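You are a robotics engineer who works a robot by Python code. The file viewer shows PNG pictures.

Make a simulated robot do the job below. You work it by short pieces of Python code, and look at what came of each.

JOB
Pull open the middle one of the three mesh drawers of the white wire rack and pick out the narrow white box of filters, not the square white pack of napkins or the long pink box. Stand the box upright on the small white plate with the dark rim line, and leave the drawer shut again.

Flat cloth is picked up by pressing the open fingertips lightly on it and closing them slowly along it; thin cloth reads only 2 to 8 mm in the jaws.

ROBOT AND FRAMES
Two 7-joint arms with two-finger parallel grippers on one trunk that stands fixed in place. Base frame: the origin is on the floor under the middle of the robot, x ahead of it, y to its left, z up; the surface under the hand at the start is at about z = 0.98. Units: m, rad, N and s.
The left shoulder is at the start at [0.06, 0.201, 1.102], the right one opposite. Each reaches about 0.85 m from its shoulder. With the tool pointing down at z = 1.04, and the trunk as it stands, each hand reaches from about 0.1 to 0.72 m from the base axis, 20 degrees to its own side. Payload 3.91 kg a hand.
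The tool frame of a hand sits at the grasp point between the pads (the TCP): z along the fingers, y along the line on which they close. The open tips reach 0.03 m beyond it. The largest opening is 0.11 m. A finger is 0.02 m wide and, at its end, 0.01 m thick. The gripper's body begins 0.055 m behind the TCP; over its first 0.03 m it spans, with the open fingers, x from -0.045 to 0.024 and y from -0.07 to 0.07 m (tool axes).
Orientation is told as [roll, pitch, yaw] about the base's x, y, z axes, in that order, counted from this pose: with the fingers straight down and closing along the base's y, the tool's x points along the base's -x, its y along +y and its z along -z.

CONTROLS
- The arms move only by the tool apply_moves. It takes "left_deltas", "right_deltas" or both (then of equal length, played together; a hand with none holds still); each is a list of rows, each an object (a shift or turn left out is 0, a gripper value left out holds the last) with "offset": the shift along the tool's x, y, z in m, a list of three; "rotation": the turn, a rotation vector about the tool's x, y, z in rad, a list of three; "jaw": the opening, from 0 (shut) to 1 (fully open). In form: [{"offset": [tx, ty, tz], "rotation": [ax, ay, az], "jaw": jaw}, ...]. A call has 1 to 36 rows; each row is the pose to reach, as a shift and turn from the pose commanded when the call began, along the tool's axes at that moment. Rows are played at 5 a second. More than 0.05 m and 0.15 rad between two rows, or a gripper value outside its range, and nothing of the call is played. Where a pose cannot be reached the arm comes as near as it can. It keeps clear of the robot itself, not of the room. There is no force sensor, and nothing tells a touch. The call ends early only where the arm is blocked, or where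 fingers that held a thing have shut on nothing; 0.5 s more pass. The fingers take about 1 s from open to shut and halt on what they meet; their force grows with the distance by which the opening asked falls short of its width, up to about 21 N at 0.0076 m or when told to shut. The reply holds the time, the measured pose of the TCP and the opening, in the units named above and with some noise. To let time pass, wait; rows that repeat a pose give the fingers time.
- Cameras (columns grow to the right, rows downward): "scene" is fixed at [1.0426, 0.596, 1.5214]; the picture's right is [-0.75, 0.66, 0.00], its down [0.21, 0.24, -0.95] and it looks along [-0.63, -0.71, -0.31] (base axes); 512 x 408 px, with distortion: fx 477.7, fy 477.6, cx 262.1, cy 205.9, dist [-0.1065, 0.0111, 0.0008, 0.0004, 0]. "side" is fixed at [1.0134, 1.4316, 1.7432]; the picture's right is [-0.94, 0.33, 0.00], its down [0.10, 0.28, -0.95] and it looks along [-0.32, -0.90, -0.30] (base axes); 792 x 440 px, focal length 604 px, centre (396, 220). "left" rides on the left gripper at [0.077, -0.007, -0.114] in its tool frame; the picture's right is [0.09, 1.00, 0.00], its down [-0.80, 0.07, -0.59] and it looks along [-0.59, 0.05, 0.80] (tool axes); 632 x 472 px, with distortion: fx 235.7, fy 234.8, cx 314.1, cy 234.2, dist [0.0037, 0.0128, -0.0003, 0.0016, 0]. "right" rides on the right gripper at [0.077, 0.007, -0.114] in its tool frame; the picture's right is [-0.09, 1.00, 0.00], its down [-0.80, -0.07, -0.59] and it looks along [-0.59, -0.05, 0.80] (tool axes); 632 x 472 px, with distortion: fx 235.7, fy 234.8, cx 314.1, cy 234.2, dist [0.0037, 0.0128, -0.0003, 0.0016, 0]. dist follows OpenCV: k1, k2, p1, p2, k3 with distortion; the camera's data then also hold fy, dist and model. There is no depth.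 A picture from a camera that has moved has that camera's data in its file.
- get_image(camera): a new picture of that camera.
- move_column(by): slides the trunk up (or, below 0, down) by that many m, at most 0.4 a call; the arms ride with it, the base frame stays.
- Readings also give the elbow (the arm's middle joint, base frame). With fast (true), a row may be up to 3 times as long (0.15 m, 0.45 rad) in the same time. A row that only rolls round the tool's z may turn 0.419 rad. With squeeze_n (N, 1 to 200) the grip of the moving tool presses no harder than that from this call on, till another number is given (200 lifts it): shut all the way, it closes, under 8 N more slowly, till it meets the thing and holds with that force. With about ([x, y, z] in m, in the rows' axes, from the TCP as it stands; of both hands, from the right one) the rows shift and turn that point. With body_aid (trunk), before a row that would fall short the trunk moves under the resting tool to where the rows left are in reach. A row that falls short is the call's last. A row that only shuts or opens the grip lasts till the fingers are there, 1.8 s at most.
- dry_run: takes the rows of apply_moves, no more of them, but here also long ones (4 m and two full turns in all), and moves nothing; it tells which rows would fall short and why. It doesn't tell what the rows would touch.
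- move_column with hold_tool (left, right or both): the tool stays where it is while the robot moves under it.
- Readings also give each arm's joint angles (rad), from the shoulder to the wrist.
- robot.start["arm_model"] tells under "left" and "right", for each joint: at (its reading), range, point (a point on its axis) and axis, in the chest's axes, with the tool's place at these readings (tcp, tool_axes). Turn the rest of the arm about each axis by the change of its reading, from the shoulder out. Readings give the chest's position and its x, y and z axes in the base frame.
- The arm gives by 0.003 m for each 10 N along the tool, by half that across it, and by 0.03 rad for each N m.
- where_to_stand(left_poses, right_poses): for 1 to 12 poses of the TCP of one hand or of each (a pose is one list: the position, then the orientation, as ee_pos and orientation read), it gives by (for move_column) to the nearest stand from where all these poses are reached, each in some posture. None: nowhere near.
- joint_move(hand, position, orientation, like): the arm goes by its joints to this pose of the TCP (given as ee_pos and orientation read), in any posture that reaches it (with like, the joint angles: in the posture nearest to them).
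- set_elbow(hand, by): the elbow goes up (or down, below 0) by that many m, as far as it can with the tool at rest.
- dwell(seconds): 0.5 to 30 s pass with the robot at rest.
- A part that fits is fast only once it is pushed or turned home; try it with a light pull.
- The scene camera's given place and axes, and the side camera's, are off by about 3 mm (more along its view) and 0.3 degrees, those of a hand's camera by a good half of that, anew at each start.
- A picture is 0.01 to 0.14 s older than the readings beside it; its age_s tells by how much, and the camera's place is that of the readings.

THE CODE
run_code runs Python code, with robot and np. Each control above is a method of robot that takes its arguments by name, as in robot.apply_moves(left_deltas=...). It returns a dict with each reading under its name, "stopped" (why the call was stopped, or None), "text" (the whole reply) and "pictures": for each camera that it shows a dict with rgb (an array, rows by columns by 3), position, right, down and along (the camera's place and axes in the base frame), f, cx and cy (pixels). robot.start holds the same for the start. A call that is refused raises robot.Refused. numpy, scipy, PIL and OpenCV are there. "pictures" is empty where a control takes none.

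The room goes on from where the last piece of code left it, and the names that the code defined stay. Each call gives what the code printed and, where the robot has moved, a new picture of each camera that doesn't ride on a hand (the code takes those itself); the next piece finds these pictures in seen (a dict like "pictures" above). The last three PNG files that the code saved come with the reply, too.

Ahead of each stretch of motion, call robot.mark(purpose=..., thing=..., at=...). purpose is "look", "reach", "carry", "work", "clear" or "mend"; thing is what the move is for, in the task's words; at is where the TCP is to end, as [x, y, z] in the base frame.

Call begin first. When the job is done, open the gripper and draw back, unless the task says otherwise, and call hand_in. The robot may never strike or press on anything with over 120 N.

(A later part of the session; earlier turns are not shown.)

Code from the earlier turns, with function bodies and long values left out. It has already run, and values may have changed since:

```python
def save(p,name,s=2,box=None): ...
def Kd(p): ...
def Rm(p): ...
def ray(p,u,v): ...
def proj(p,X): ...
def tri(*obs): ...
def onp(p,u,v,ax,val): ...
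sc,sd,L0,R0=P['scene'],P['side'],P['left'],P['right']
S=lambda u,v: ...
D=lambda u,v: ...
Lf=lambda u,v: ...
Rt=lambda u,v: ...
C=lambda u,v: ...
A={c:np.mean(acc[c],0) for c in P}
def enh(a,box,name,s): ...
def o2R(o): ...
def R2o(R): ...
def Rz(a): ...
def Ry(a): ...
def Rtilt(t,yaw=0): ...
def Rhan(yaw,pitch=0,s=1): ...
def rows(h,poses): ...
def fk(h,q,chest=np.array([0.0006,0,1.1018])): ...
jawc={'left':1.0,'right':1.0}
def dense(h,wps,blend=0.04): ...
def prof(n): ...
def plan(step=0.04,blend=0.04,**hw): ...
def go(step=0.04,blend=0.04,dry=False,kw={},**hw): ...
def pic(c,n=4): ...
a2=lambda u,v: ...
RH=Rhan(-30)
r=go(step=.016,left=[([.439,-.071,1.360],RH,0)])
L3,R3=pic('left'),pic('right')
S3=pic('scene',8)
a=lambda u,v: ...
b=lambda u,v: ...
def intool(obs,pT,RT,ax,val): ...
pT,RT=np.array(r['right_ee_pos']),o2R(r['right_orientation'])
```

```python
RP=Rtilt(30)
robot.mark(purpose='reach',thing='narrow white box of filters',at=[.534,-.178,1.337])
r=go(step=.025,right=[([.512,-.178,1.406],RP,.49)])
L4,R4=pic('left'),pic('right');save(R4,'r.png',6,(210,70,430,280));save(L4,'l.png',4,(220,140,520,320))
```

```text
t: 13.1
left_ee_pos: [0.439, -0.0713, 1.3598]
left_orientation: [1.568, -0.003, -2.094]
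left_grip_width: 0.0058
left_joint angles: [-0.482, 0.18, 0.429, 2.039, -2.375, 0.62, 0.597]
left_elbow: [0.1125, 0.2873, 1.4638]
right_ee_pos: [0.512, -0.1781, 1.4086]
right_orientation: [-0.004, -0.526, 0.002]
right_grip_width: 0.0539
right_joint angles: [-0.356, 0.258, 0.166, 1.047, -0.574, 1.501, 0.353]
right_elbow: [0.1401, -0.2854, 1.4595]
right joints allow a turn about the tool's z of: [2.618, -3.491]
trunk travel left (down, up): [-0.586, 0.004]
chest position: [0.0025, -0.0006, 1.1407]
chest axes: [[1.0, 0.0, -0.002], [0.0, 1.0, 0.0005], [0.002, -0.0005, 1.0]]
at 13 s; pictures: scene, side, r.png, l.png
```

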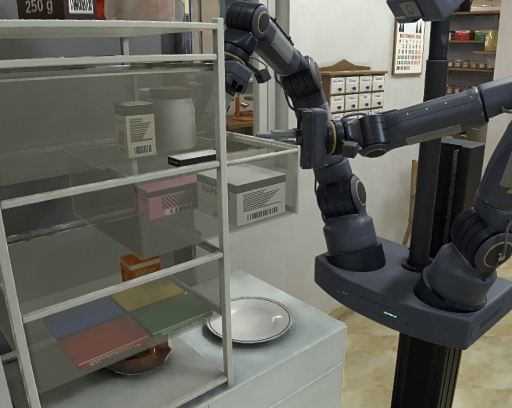

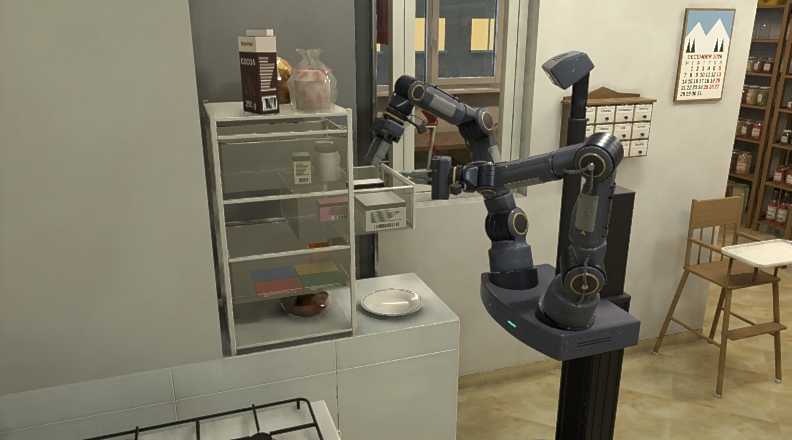

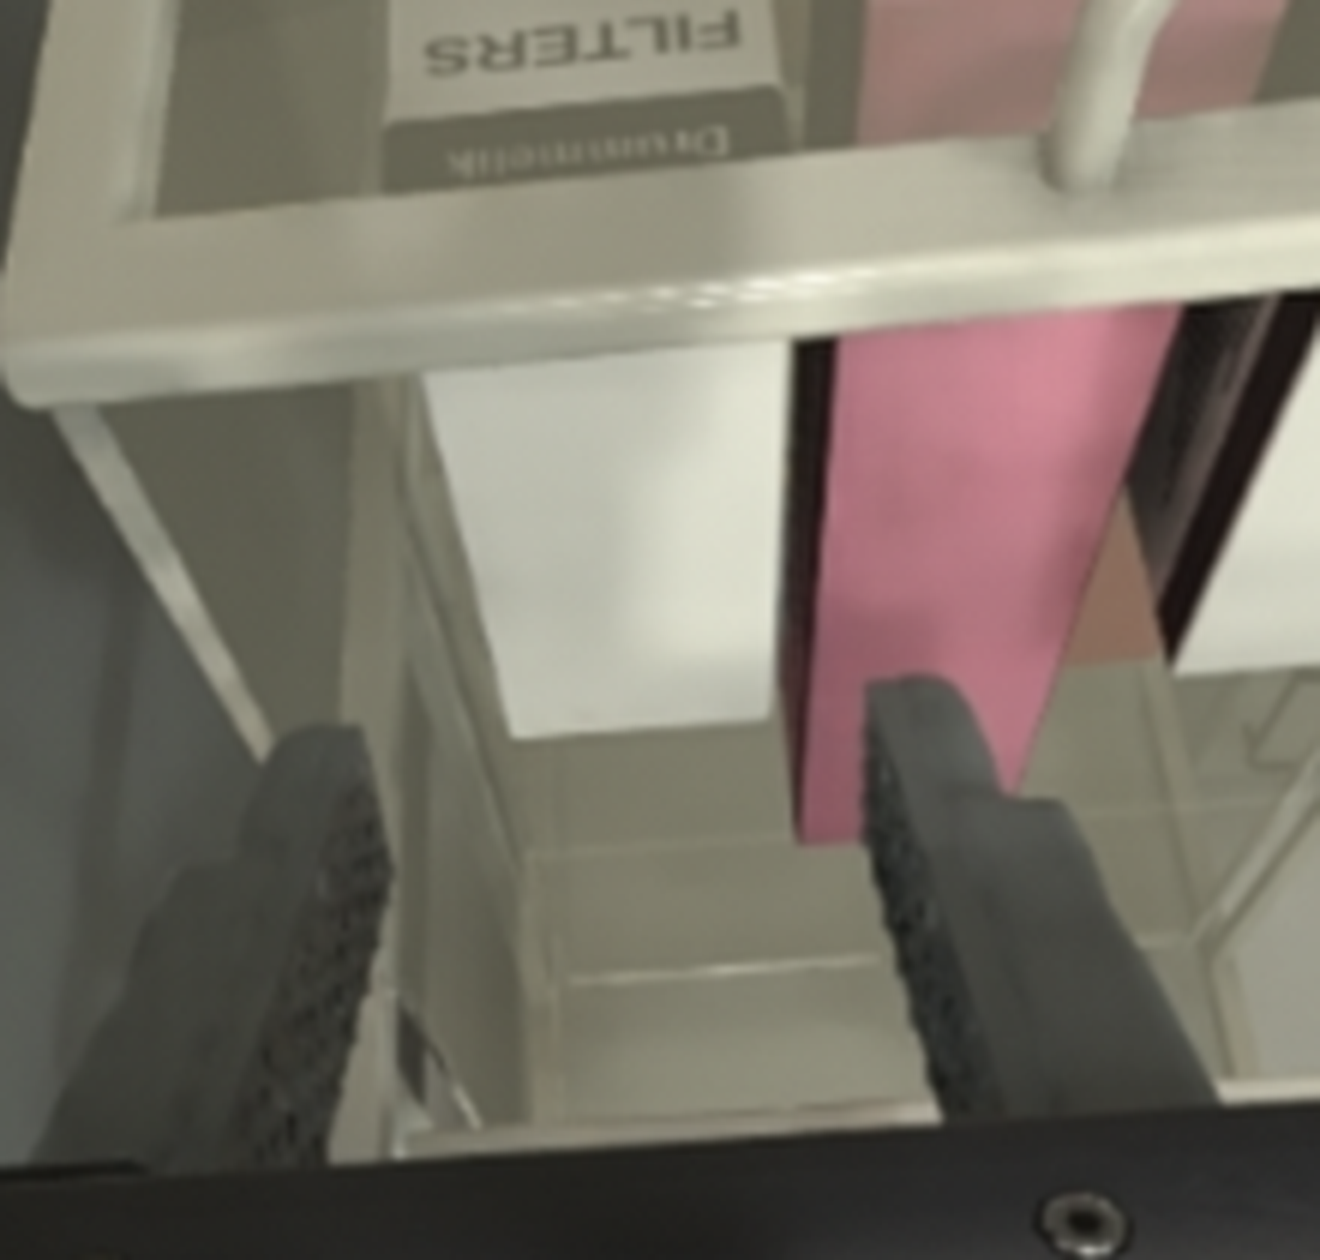

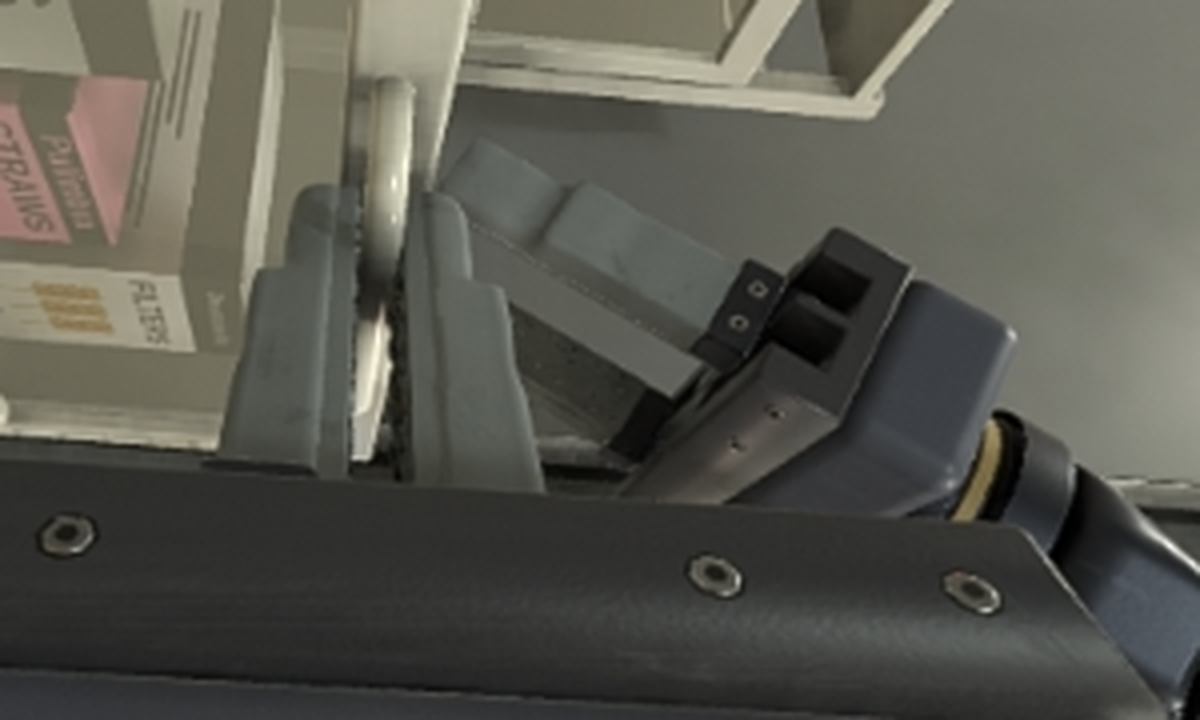

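```python
c=lambda u,v:(R4,210+u/6-.5,70+v/6-.5)
for uv in [(423,374),(790,340),(513,739),(770,718)]:print('top',onp(*c(*uv),2,1.3285))
print(tri(c(513,739),b(528,937)),tri(c(770,718),b(742,918)))
for uv in [(98,405),(273,735),(600,352)]:print('rim',onp(*c(*uv),2,1.367))
pT,RT=np.array(r['right_ee_pos']),o2R(r['right_orientation'])
for uv in [(358,728),(868,684),(180,873),(1062,803)]:
    q=intool(c(*uv),pT,RT,0,.01);print('R',uv,q,(pT+RT@q).round(4))
print(R4['position'],pT+RT@np.array([.077,.007,-.114]))
```

```text
top [ 0.5146 -0.2011  1.3285]
top [ 0.5146 -0.1565  1.3285]
top [ 0.5945 -0.2021  1.3285]
top [ 0.5942 -0.1575  1.3285]
(array([ 0.6371, -0.2085,  1.3002]), [0.0004, 0.0004]) (array([ 0.5662, -0.1597,  1.347 ]), [0.0003, 0.0003])
rim [ 0.4796 -0.2224  1.367 ]
rim [ 0.5322 -0.2229  1.367 ]
rim [ 0.4789 -0.1774  1.367 ]
R (358, 728) [ 0.01   -0.0305  0.0323] [ 0.5196 -0.2087  1.3758]
R (868, 684) [0.01   0.0264 0.0328] [ 0.5198 -0.1518  1.3751]
R (180, 873) [ 0.01   -0.0434  0.0032] [ 0.505  -0.2215  1.401 ]
R (1062, 803) [0.01   0.0404 0.0036] [ 0.5052 -0.1377  1.4003]
[ 0.3882 -0.1723  1.4671] [ 0.38817163 -0.1708917   1.46850473]
at 13 s; pictures: none, as the robot has not moved
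```

```python
robot.mark(purpose='reach',thing='narrow white box of filters',at=[.534,-.1763,1.337])
r=go(step=.016,right=[([.519,-.1763,1.385],RP,.49),([.534,-.1763,1.336],RP,.49)])
if r and not r['stopped'] and abs(r['right_ee_pos'][2]-1.336)<.004:
    r=robot.apply_moves(right_deltas=[{'jaw':0}],squeeze_n=12);jawc['right']=0;print(r['text'])
L5,R5=pic('left'),pic('right');save(R5,'r.png',2);save(L5,'l.png',4,(170,120,470,320))
```

```text
t: 15.0
left_ee_pos: [0.439, -0.0713, 1.3598]
left_orientation: [1.568, -0.003, -2.094]
left_grip_width: 0.0058
left_joint angles: [-0.482, 0.18, 0.429, 2.039, -2.375, 0.618, 0.597]
left_elbow: [0.1133, 0.2885, 1.4643]
right_ee_pos: [0.5336, -0.1789, 1.3381]
right_orientation: [-0.004, -0.526, 0.002]
right_grip_width: 0.0539
right_joint angles: [-0.291, 0.26, 0.136, 1.26, -0.559, 1.274, 0.389]
right_elbow: [0.1435, -0.2902, 1.4559]
right joints allow a turn about the tool's z of: [2.618, -3.491]
trunk travel left (down, up): [-0.586, 0.004]
chest position: [0.0024, -0.0006, 1.1407]
chest axes: [[1.0, 0.0, -0.002], [0.0, 1.0, 0.0005], [0.002, -0.0005, 1.0]]
t: 16.4
left_ee_pos: [0.4389, -0.0713, 1.3598]
left_orientation: [1.568, -0.003, -2.094]
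left_grip_width: 0.0058
left_joint angles: [-0.48, 0.18, 0.429, 2.039, -2.377, 0.618, 0.599]
left_elbow: [0.1133, 0.2885, 1.4643]
right_ee_pos: [0.5332, -0.1785, 1.3383]
right_orientation: [-0.002, -0.522, 0.0]
right_grip_width: 0.0445
right_joint angles: [-0.291, 0.26, 0.136, 1.257, -0.557, 1.278, 0.389]
right_elbow: [0.1435, -0.2902, 1.4559]
right joints allow a turn about the tool's z of: [2.618, -3.491]
trunk travel left (down, up): [-0.586, 0.004]
chest position: [0.0024, -0.0006, 1.1407]
chest axes: [[1.0, 0.0, -0.0019], [0.0, 1.0, 0.0005], [0.0019, -0.0005, 1.0]]
at 16 s; pictures: scene, side, r.png, l.png
```

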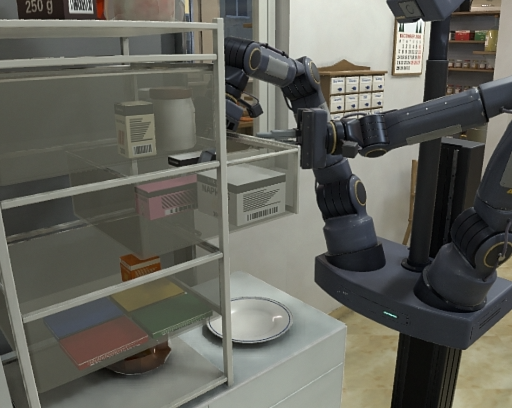

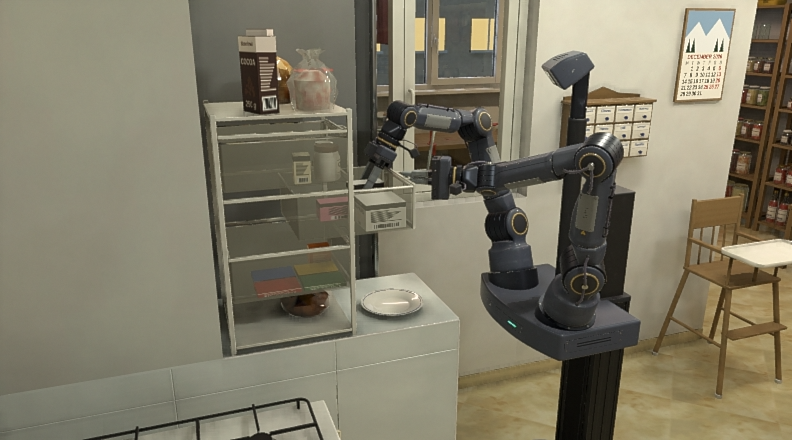

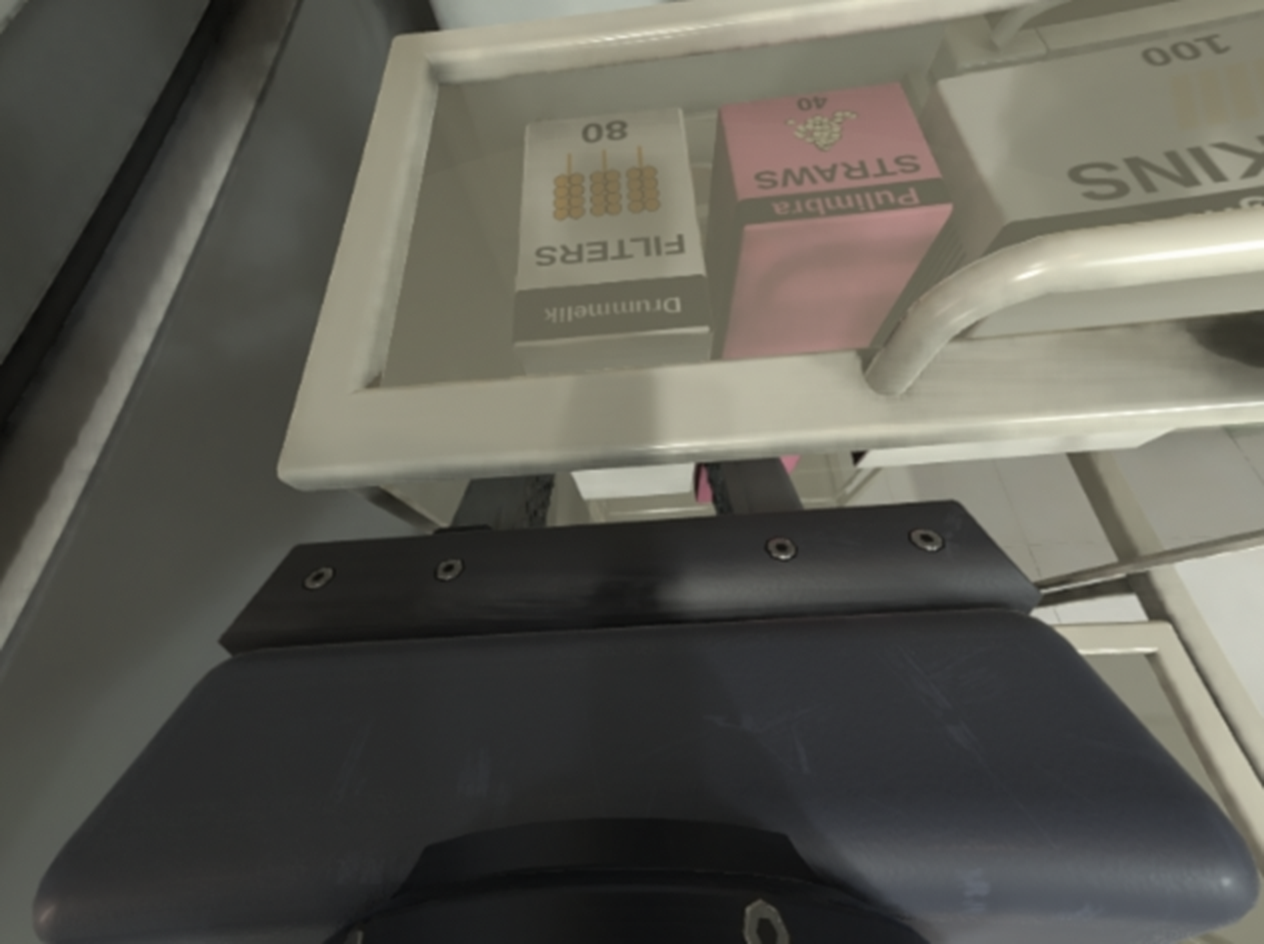

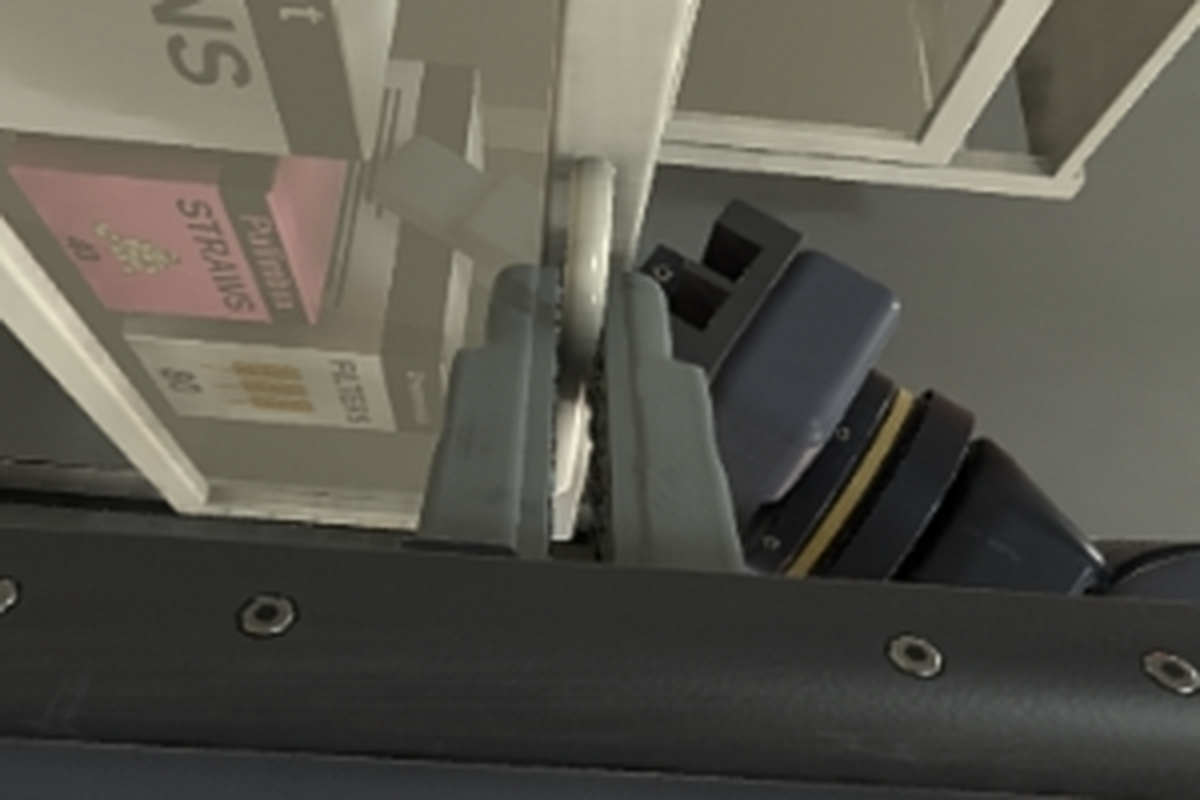

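```python
grip=(np.array(r['right_ee_pos']),o2R(r['right_orientation']))
enh(A['right'],(330,100,480,240),'a.png',7);enh(A['scene'],(195,280,310,360),'b.png',10);enh(A['left'],(125,140,235,235),'c.png',9)
```

```text
at 16 s; pictures: a.png, b.png, c.png
```

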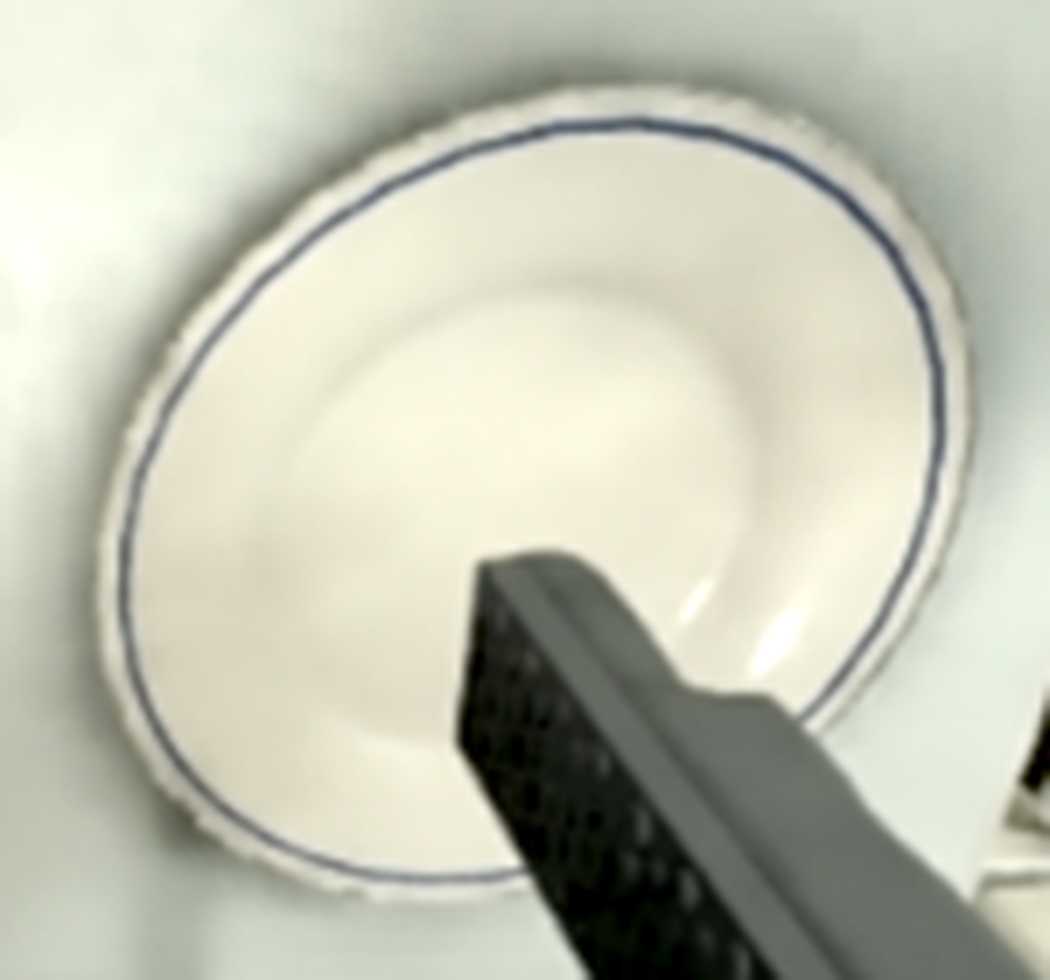

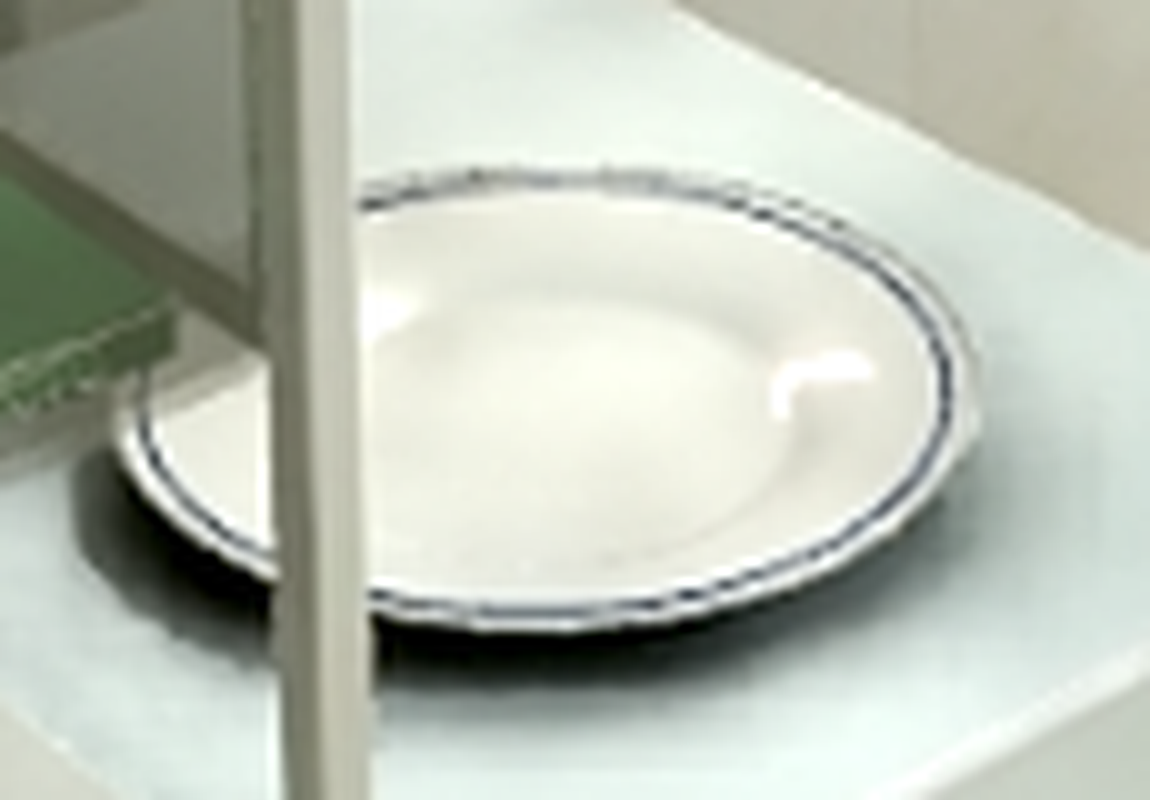

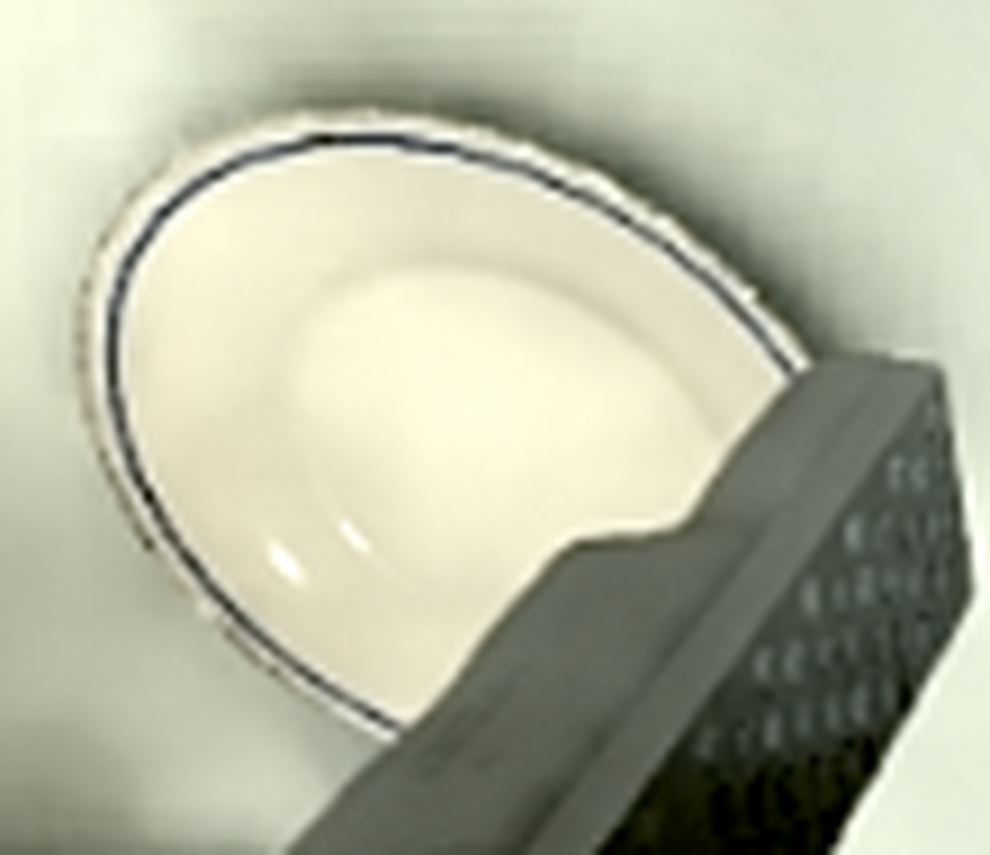

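```python
from scipy.optimize import least_squares
pa=lambda u,v:(R0,330+u/7-.5,100+v/7-.5);pb=lambda u,v:(sc,195+u/10-.5,280+v/10-.5);pc=lambda u,v:(L0,125+u/9-.5,140+v/9-.5)
def circ(obs):
    rs=[ray(*o) for o in obs]
    def f(x): return [np.linalg.norm((o+d*(x[2]-o[2])/d[2])[:2]-x[:2])-x[3] for o,d in rs]
    s=least_squares(f,[.5,-.08,1,.08]);return s.x.round(4),np.std(s.fun).round(4)
ra=[pa(*x) for x in [(630,123),(780,157),(890,250),(940,410),(900,585),(830,695),(440,880),(270,838),(160,735),(125,570),(170,405),(270,272),(460,155)]]
rb=[pb(*x) for x in [(390,200),(560,180),(760,213),(900,288),(945,390),(890,505),(690,595),(530,613),(390,600),(200,515),(145,425)]]
rc=[pc(*x) for x in [(360,138),(550,180),(690,270),(785,365),(220,172),(140,250),(112,360),(150,500),(230,610),(380,722)]]
print(circ(ra+rc),circ(ra+rb+rc))
wa=[pa(*x) for x in [(560,283),(680,315),(750,410),(750,520),(700,600),(400,742),(330,705),(270,570),(300,440),(400,335)]]
wb=[pb(*x) for x in [(570,293),(700,310),(785,390),(780,470),(680,545),(560,565),(420,318)]]
wc=[pc(*x) for x in [(440,260),(570,295),(680,375),(340,285),(285,360),(300,460),(350,535),(410,590)]]
print(circ(wa+wc),circ(wa+wb+wc))
def tcp_for(cx,cy,zb,yaw): return np.array([cx,cy,zb+.0878])-Rz(yaw)@np.array([.011,0,0])
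for yaw in (15,25,35):
    pe=tcp_for(.495,-.078,.99,yaw);RE=Rtilt(30,yaw)
    W=[([.534,-.178,1.478],RP),([.375,-.195,1.478],RP),([.36,-.2,1.17],Rtilt(30,yaw*.6)),(pe+[0,0,.05],RE),(pe,RE)]
    go(dry=True,right=W)
    print(pe+RE@[0,0,-.205])
```

```text
(array([ 0.4991, -0.0751,  0.9938,  0.084 ]), np.float64(0.0005)) (array([ 0.4978, -0.0741,  0.9945,  0.0839]), np.float64(0.0018))
(array([ 0.4981, -0.0749,  0.9828,  0.0521]), np.float64(0.0009)) (array([ 0.4971, -0.074 ,  0.9835,  0.0526]), np.float64(0.002))
24 every row is in reach
[ 0.38536742 -0.10737596  1.25533521]
24 every row is in reach
[ 0.39213407 -0.12596717  1.25533521]
24 every row is in reach
[ 0.40202624 -0.14310093  1.25533521]
at 16 s; pictures: scene, side
```

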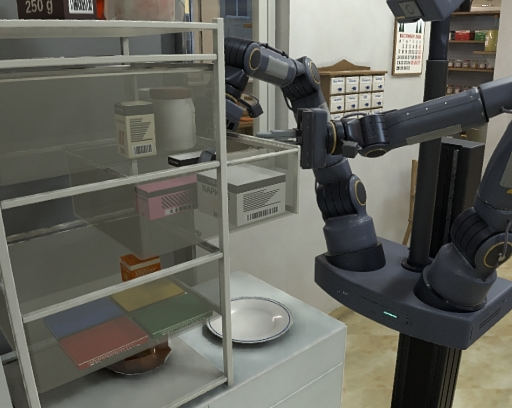

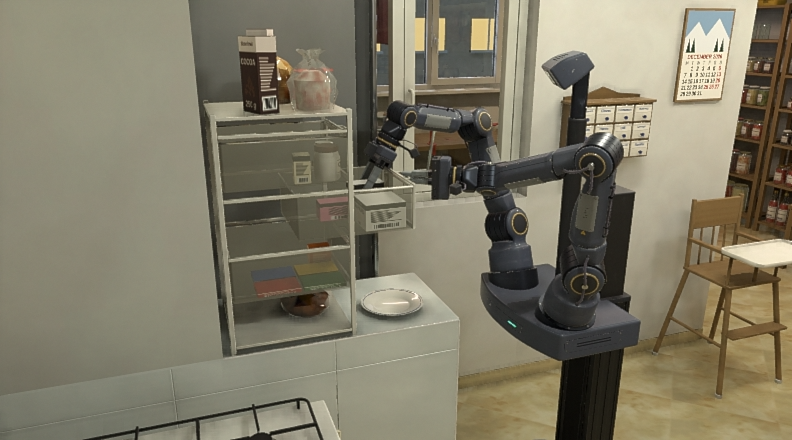

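```python
RE=Rtilt(30,30);pe=tcp_for(.499,-.075,.985,30)
robot.mark(purpose='carry',thing='narrow white box of filters',at=pe.round(4).tolist())
r=go(step=.025,right=[([.534,-.179,1.478],RP)])
L6,R6=pic('left'),pic('right');save(R6,'r.png',2);save(L6,'l.png',4,(220,120,520,320))
```

```text
t: 18.5
left_ee_pos: [0.4389, -0.0713, 1.3598]
left_orientation: [1.569, -0.003, -2.097]
left_grip_width: 0.0058
left_joint angles: [-0.482, 0.18, 0.429, 2.039, -2.375, 0.618, 0.599]
left_elbow: [0.1133, 0.2885, 1.4643]
right_ee_pos: [0.5328, -0.1789, 1.4791]
right_orientation: [-0.002, -0.52, 0.002]
right_grip_width: 0.0445
right_joint angles: [-0.454, 0.511, 0.138, 0.433, -0.635, 1.824, 0.183]
right_elbow: [0.2087, -0.2325, 1.4421]
right joints allow a turn about the tool's z of: [2.793, -3.142]
trunk travel left (down, up): [-0.586, 0.004]
chest position: [0.0026, -0.0004, 1.1407]
chest axes: [[1.0, 0.0, -0.0021], [0.0, 1.0, 0.0004], [0.0021, -0.0004, 1.0]]
at 19 s; pictures: scene, side, r.png, l.png
```

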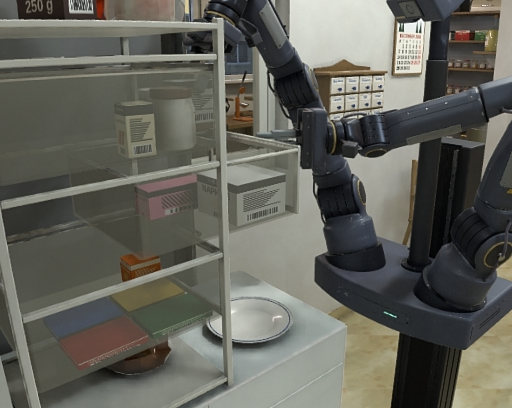

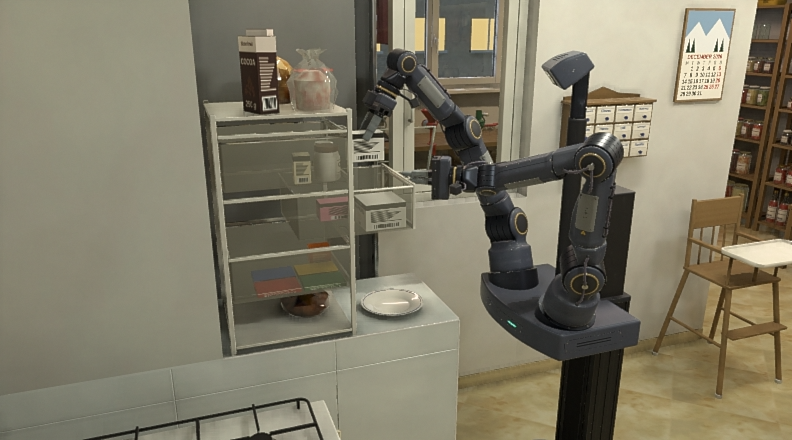

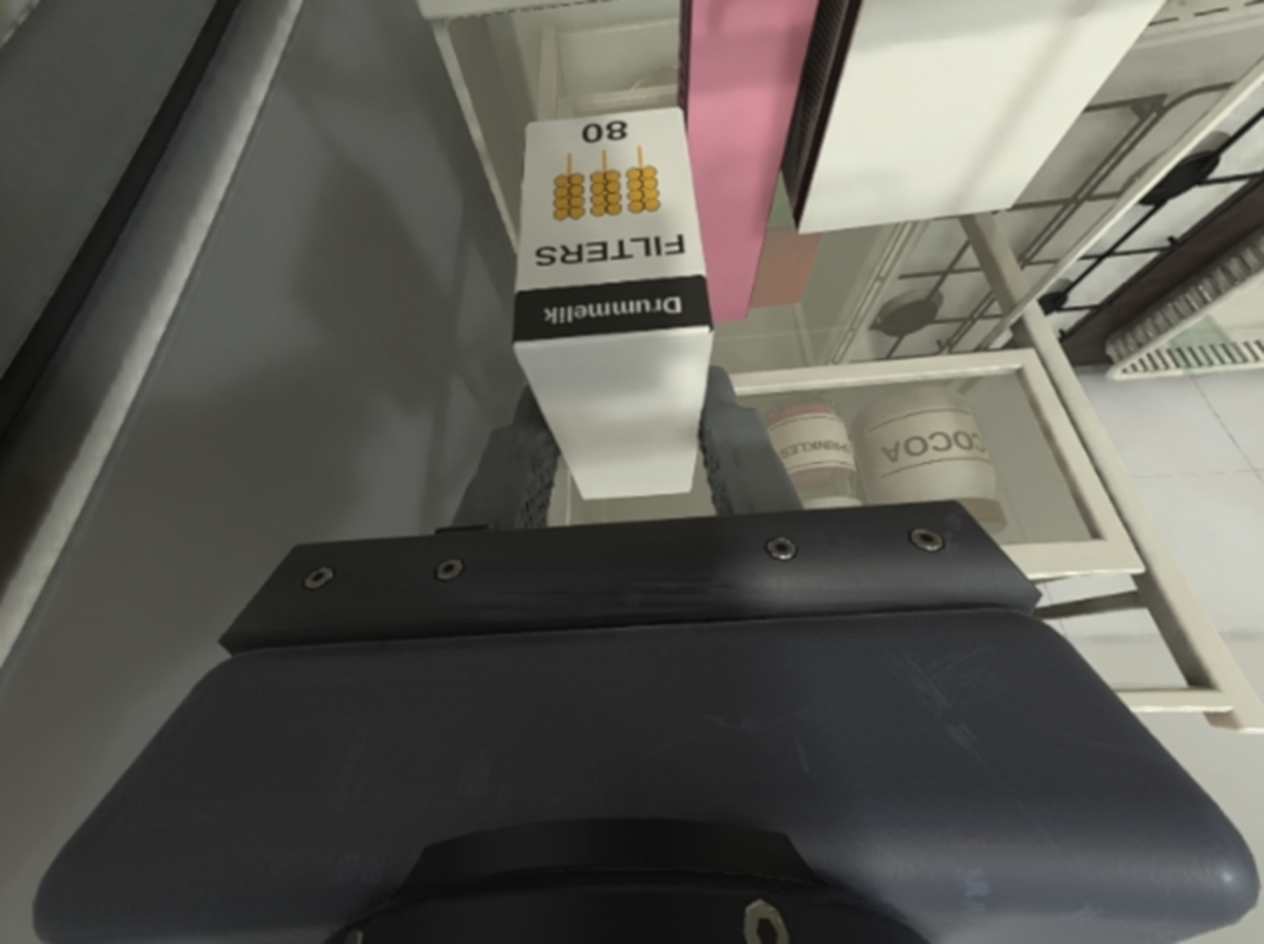

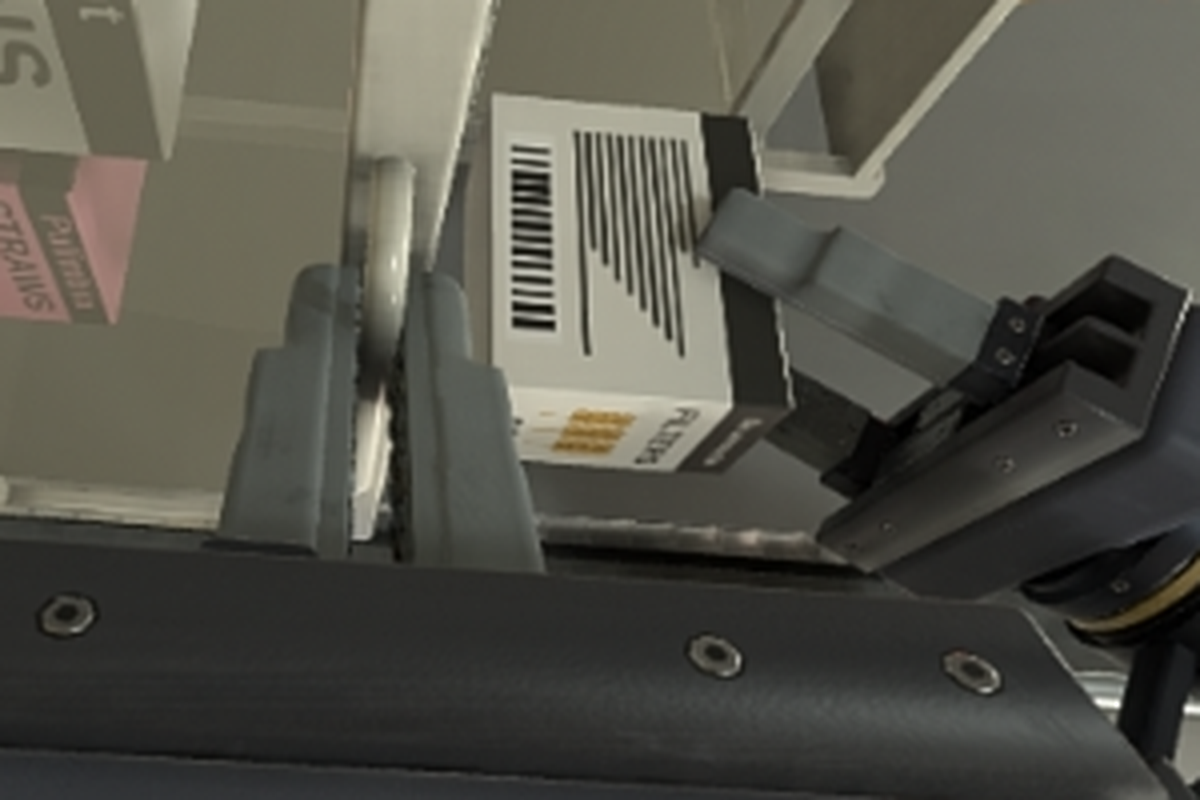

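```python
r=go(step=.04,right=[([.37,-.195,1.478],RP),([.375,-.195,1.25],Rtilt(30,5)),([.41,-.16,1.14],Rtilt(30,22)),(pe+[0,0,.024],RE)])
R7=pic('right');S7=pic('scene',6);D7=pic('side',6);save(R7,'r.png',2);save(S7,'s.png',4,(180,90,400,360));save(D7,'d.png',5,(340,140,520,330))
```

```text
t: 22.9
left_ee_pos: [0.4387, -0.0712, 1.3598]
left_orientation: [1.568, -0.004, -2.098]
left_grip_width: 0.0058
left_joint angles: [-0.478, 0.178, 0.429, 2.039, -2.382, 0.613, 0.602]
left_elbow: [0.1117, 0.289, 1.4625]
right_ee_pos: [0.487, -0.0823, 1.0977]
right_orientation: [0.0, -0.526, 0.522]
right_grip_width: 0.0445
right_joint angles: [-0.377, 0.377, -0.073, 1.937, -0.398, 0.445, 0.04]
right_elbow: [0.1759, -0.2631, 1.4494]
right joints allow a turn about the tool's z of: [4.189, -3.491]
trunk travel left (down, up): [-0.586, 0.004]
chest position: [0.0023, -0.0005, 1.1407]
chest axes: [[1.0, 0.0, -0.0019], [0.0, 1.0, 0.0004], [0.0019, -0.0004, 1.0]]
at 23 s; pictures: scene, side, r.png, s.png, d.png
```

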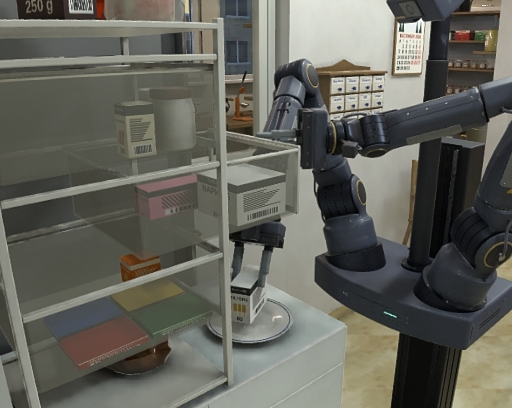

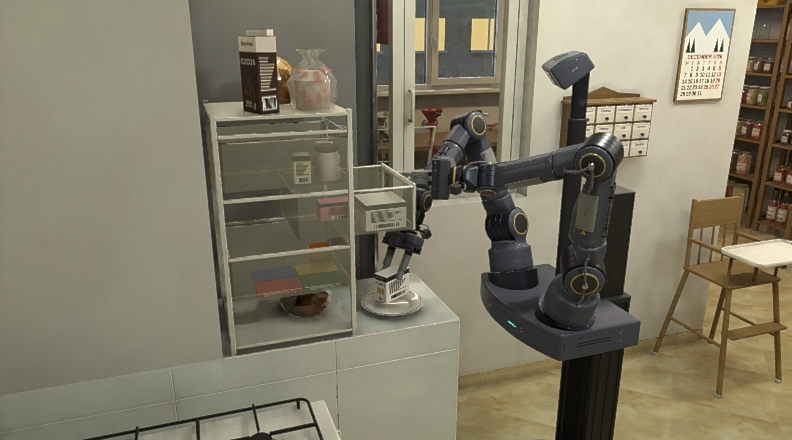

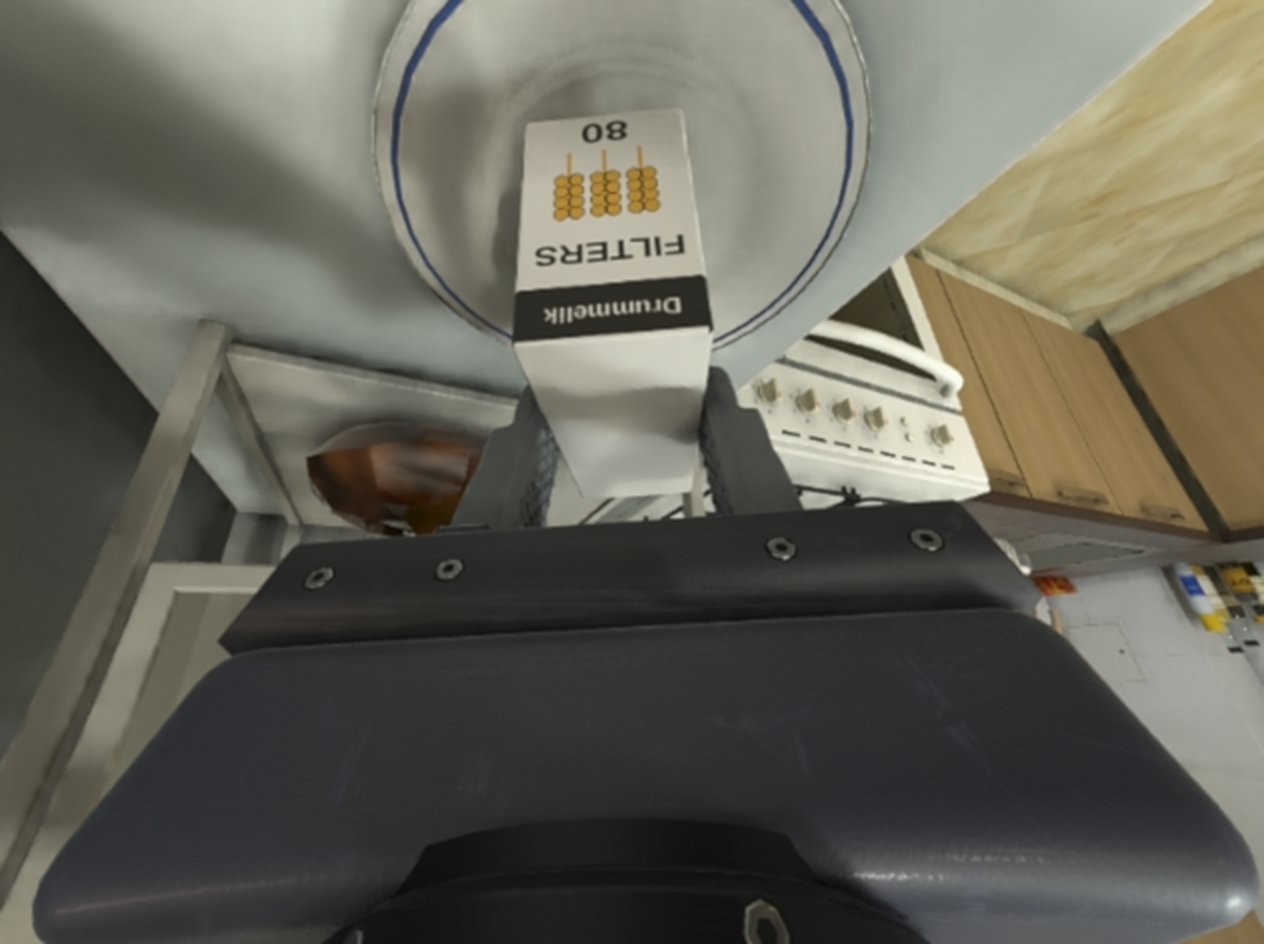

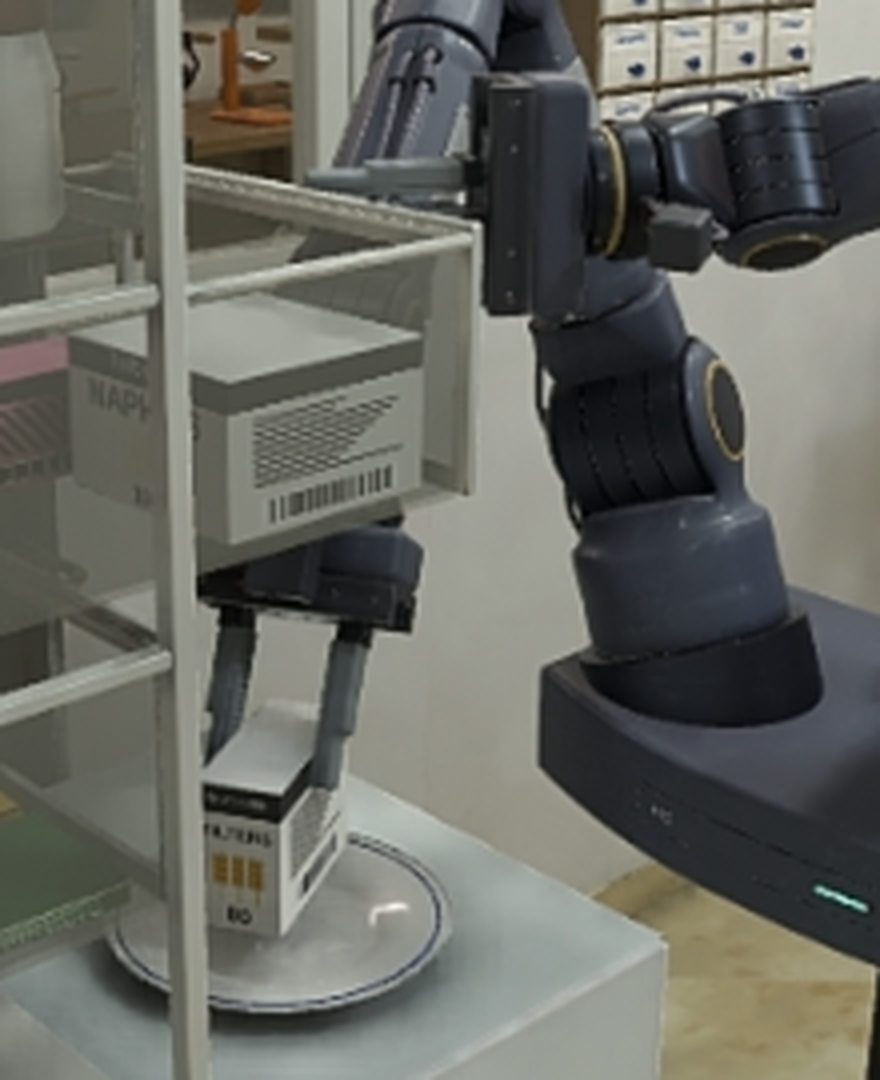

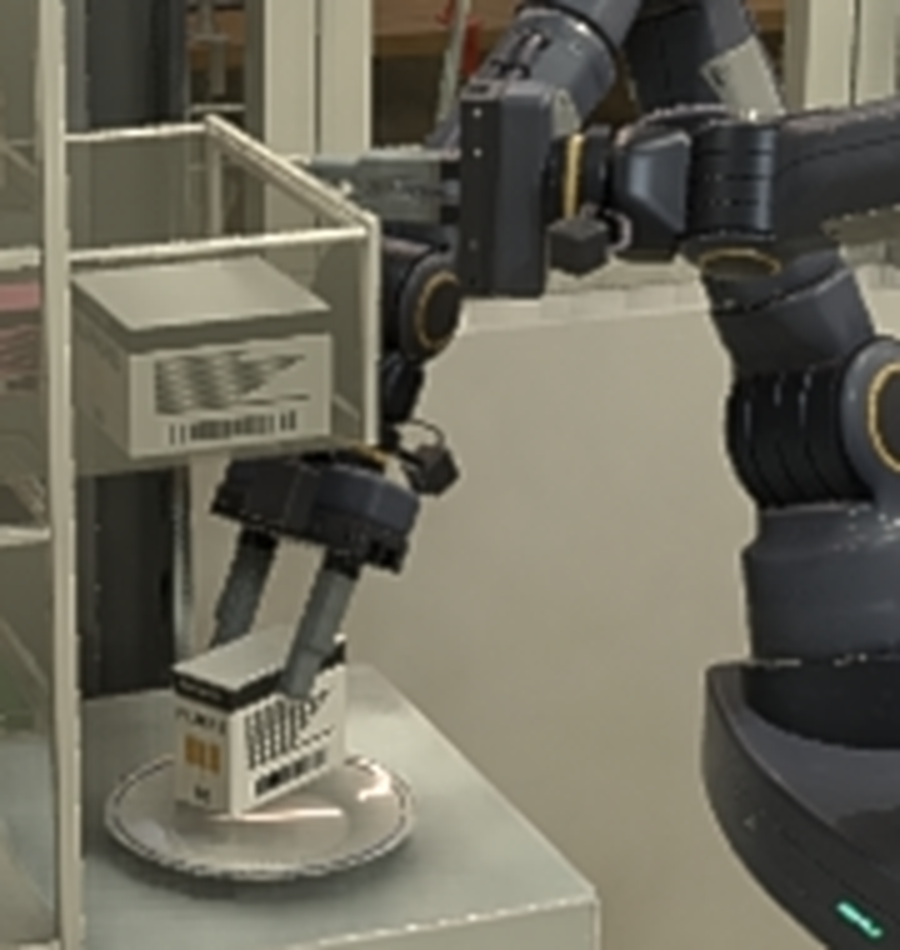

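```python
e=lambda u,v:(R7,u/2-.5,v/2-.5)
re=[e(*x) for x in [(452,4),(413,62),(395,130),(399,197),(432,268),(500,331),(735,328),(790,287),(830,226),(850,150),(840,75),(800,3)]]
print(circ(re+ra),circ(re+ra+rc))
pts=np.array([onp(*o,2,.9945) for o in re]);s=least_squares(lambda x:np.linalg.norm(pts[:,:2]-x[:2],axis=1)-x[2],[.5,-.07,.08]);print(s.x)
zt=1.0977-.0098
tp=np.array([onp(*e(*uv),2,zt) for uv in [(513,342),(711,325),(584,498),(691,490)]]);print(tp,tp.mean(0))
print([onp(*e(*uv),2,zt-.078) for uv in [(527,122),(682,108)]])
```

```text
(array([ 0.4991, -0.0757,  0.9945,  0.0837]), np.float64(0.0007)) (array([ 0.4997, -0.0753,  0.9934,  0.0841]), np.float64(0.0006))
[ 0.49985929 -0.07592615  0.08339446]
[[ 0.4661 -0.1231  1.0879]
 [ 0.4442 -0.0847  1.0879]
 [ 0.5565 -0.0725  1.0879]
 [ 0.5331 -0.0335  1.0879]] [ 0.499975 -0.07845   1.0879  ]
[array([ 0.4657, -0.1232,  1.0099]), array([ 0.4443, -0.0841,  1.0099])]
at 23 s; pictures: none, as the robot has not moved
```

```python
r=go(step=.008,right=[([pe[0]-.0005,pe[1]+.0015,1.0715],RE)])
R8=pic('right');S8=pic('scene',6);D8=pic('side',6);save(R8,'r.png',2);save(S8,'s.png',8,(195,250,310,360));save(D8,'d.png',10,(350,240,440,330))
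print(robot.get_image(camera='right')['text'])
```

```text
t: 24.4
left_ee_pos: [0.4387, -0.0712, 1.3598]
left_orientation: [1.568, -0.004, -2.098]
left_grip_width: 0.0058
left_joint angles: [-0.478, 0.18, 0.429, 2.039, -2.381, 0.613, 0.602]
left_elbow: [0.1157, 0.2905, 1.4642]
right_ee_pos: [0.4902, -0.0788, 1.0771]
right_orientation: [-0.001, -0.53, 0.522]
right_grip_width: 0.0445
right_joint angles: [-0.384, 0.422, -0.098, 1.962, -0.422, 0.37, 0.063]
right_elbow: [0.1899, -0.2575, 1.4495]
right joints allow a turn about the tool's z of: [4.189, -3.665]
trunk travel left (down, up): [-0.586, 0.004]
chest position: [0.0022, -0.0002, 1.1408]
chest axes: [[1.0, 0.0001, -0.0018], [-0.0001, 1.0, 0.0002], [0.0018, -0.0002, 1.0]]
taken
at 24 s; pictures: scene, side, r.png, s.png, d.png
```

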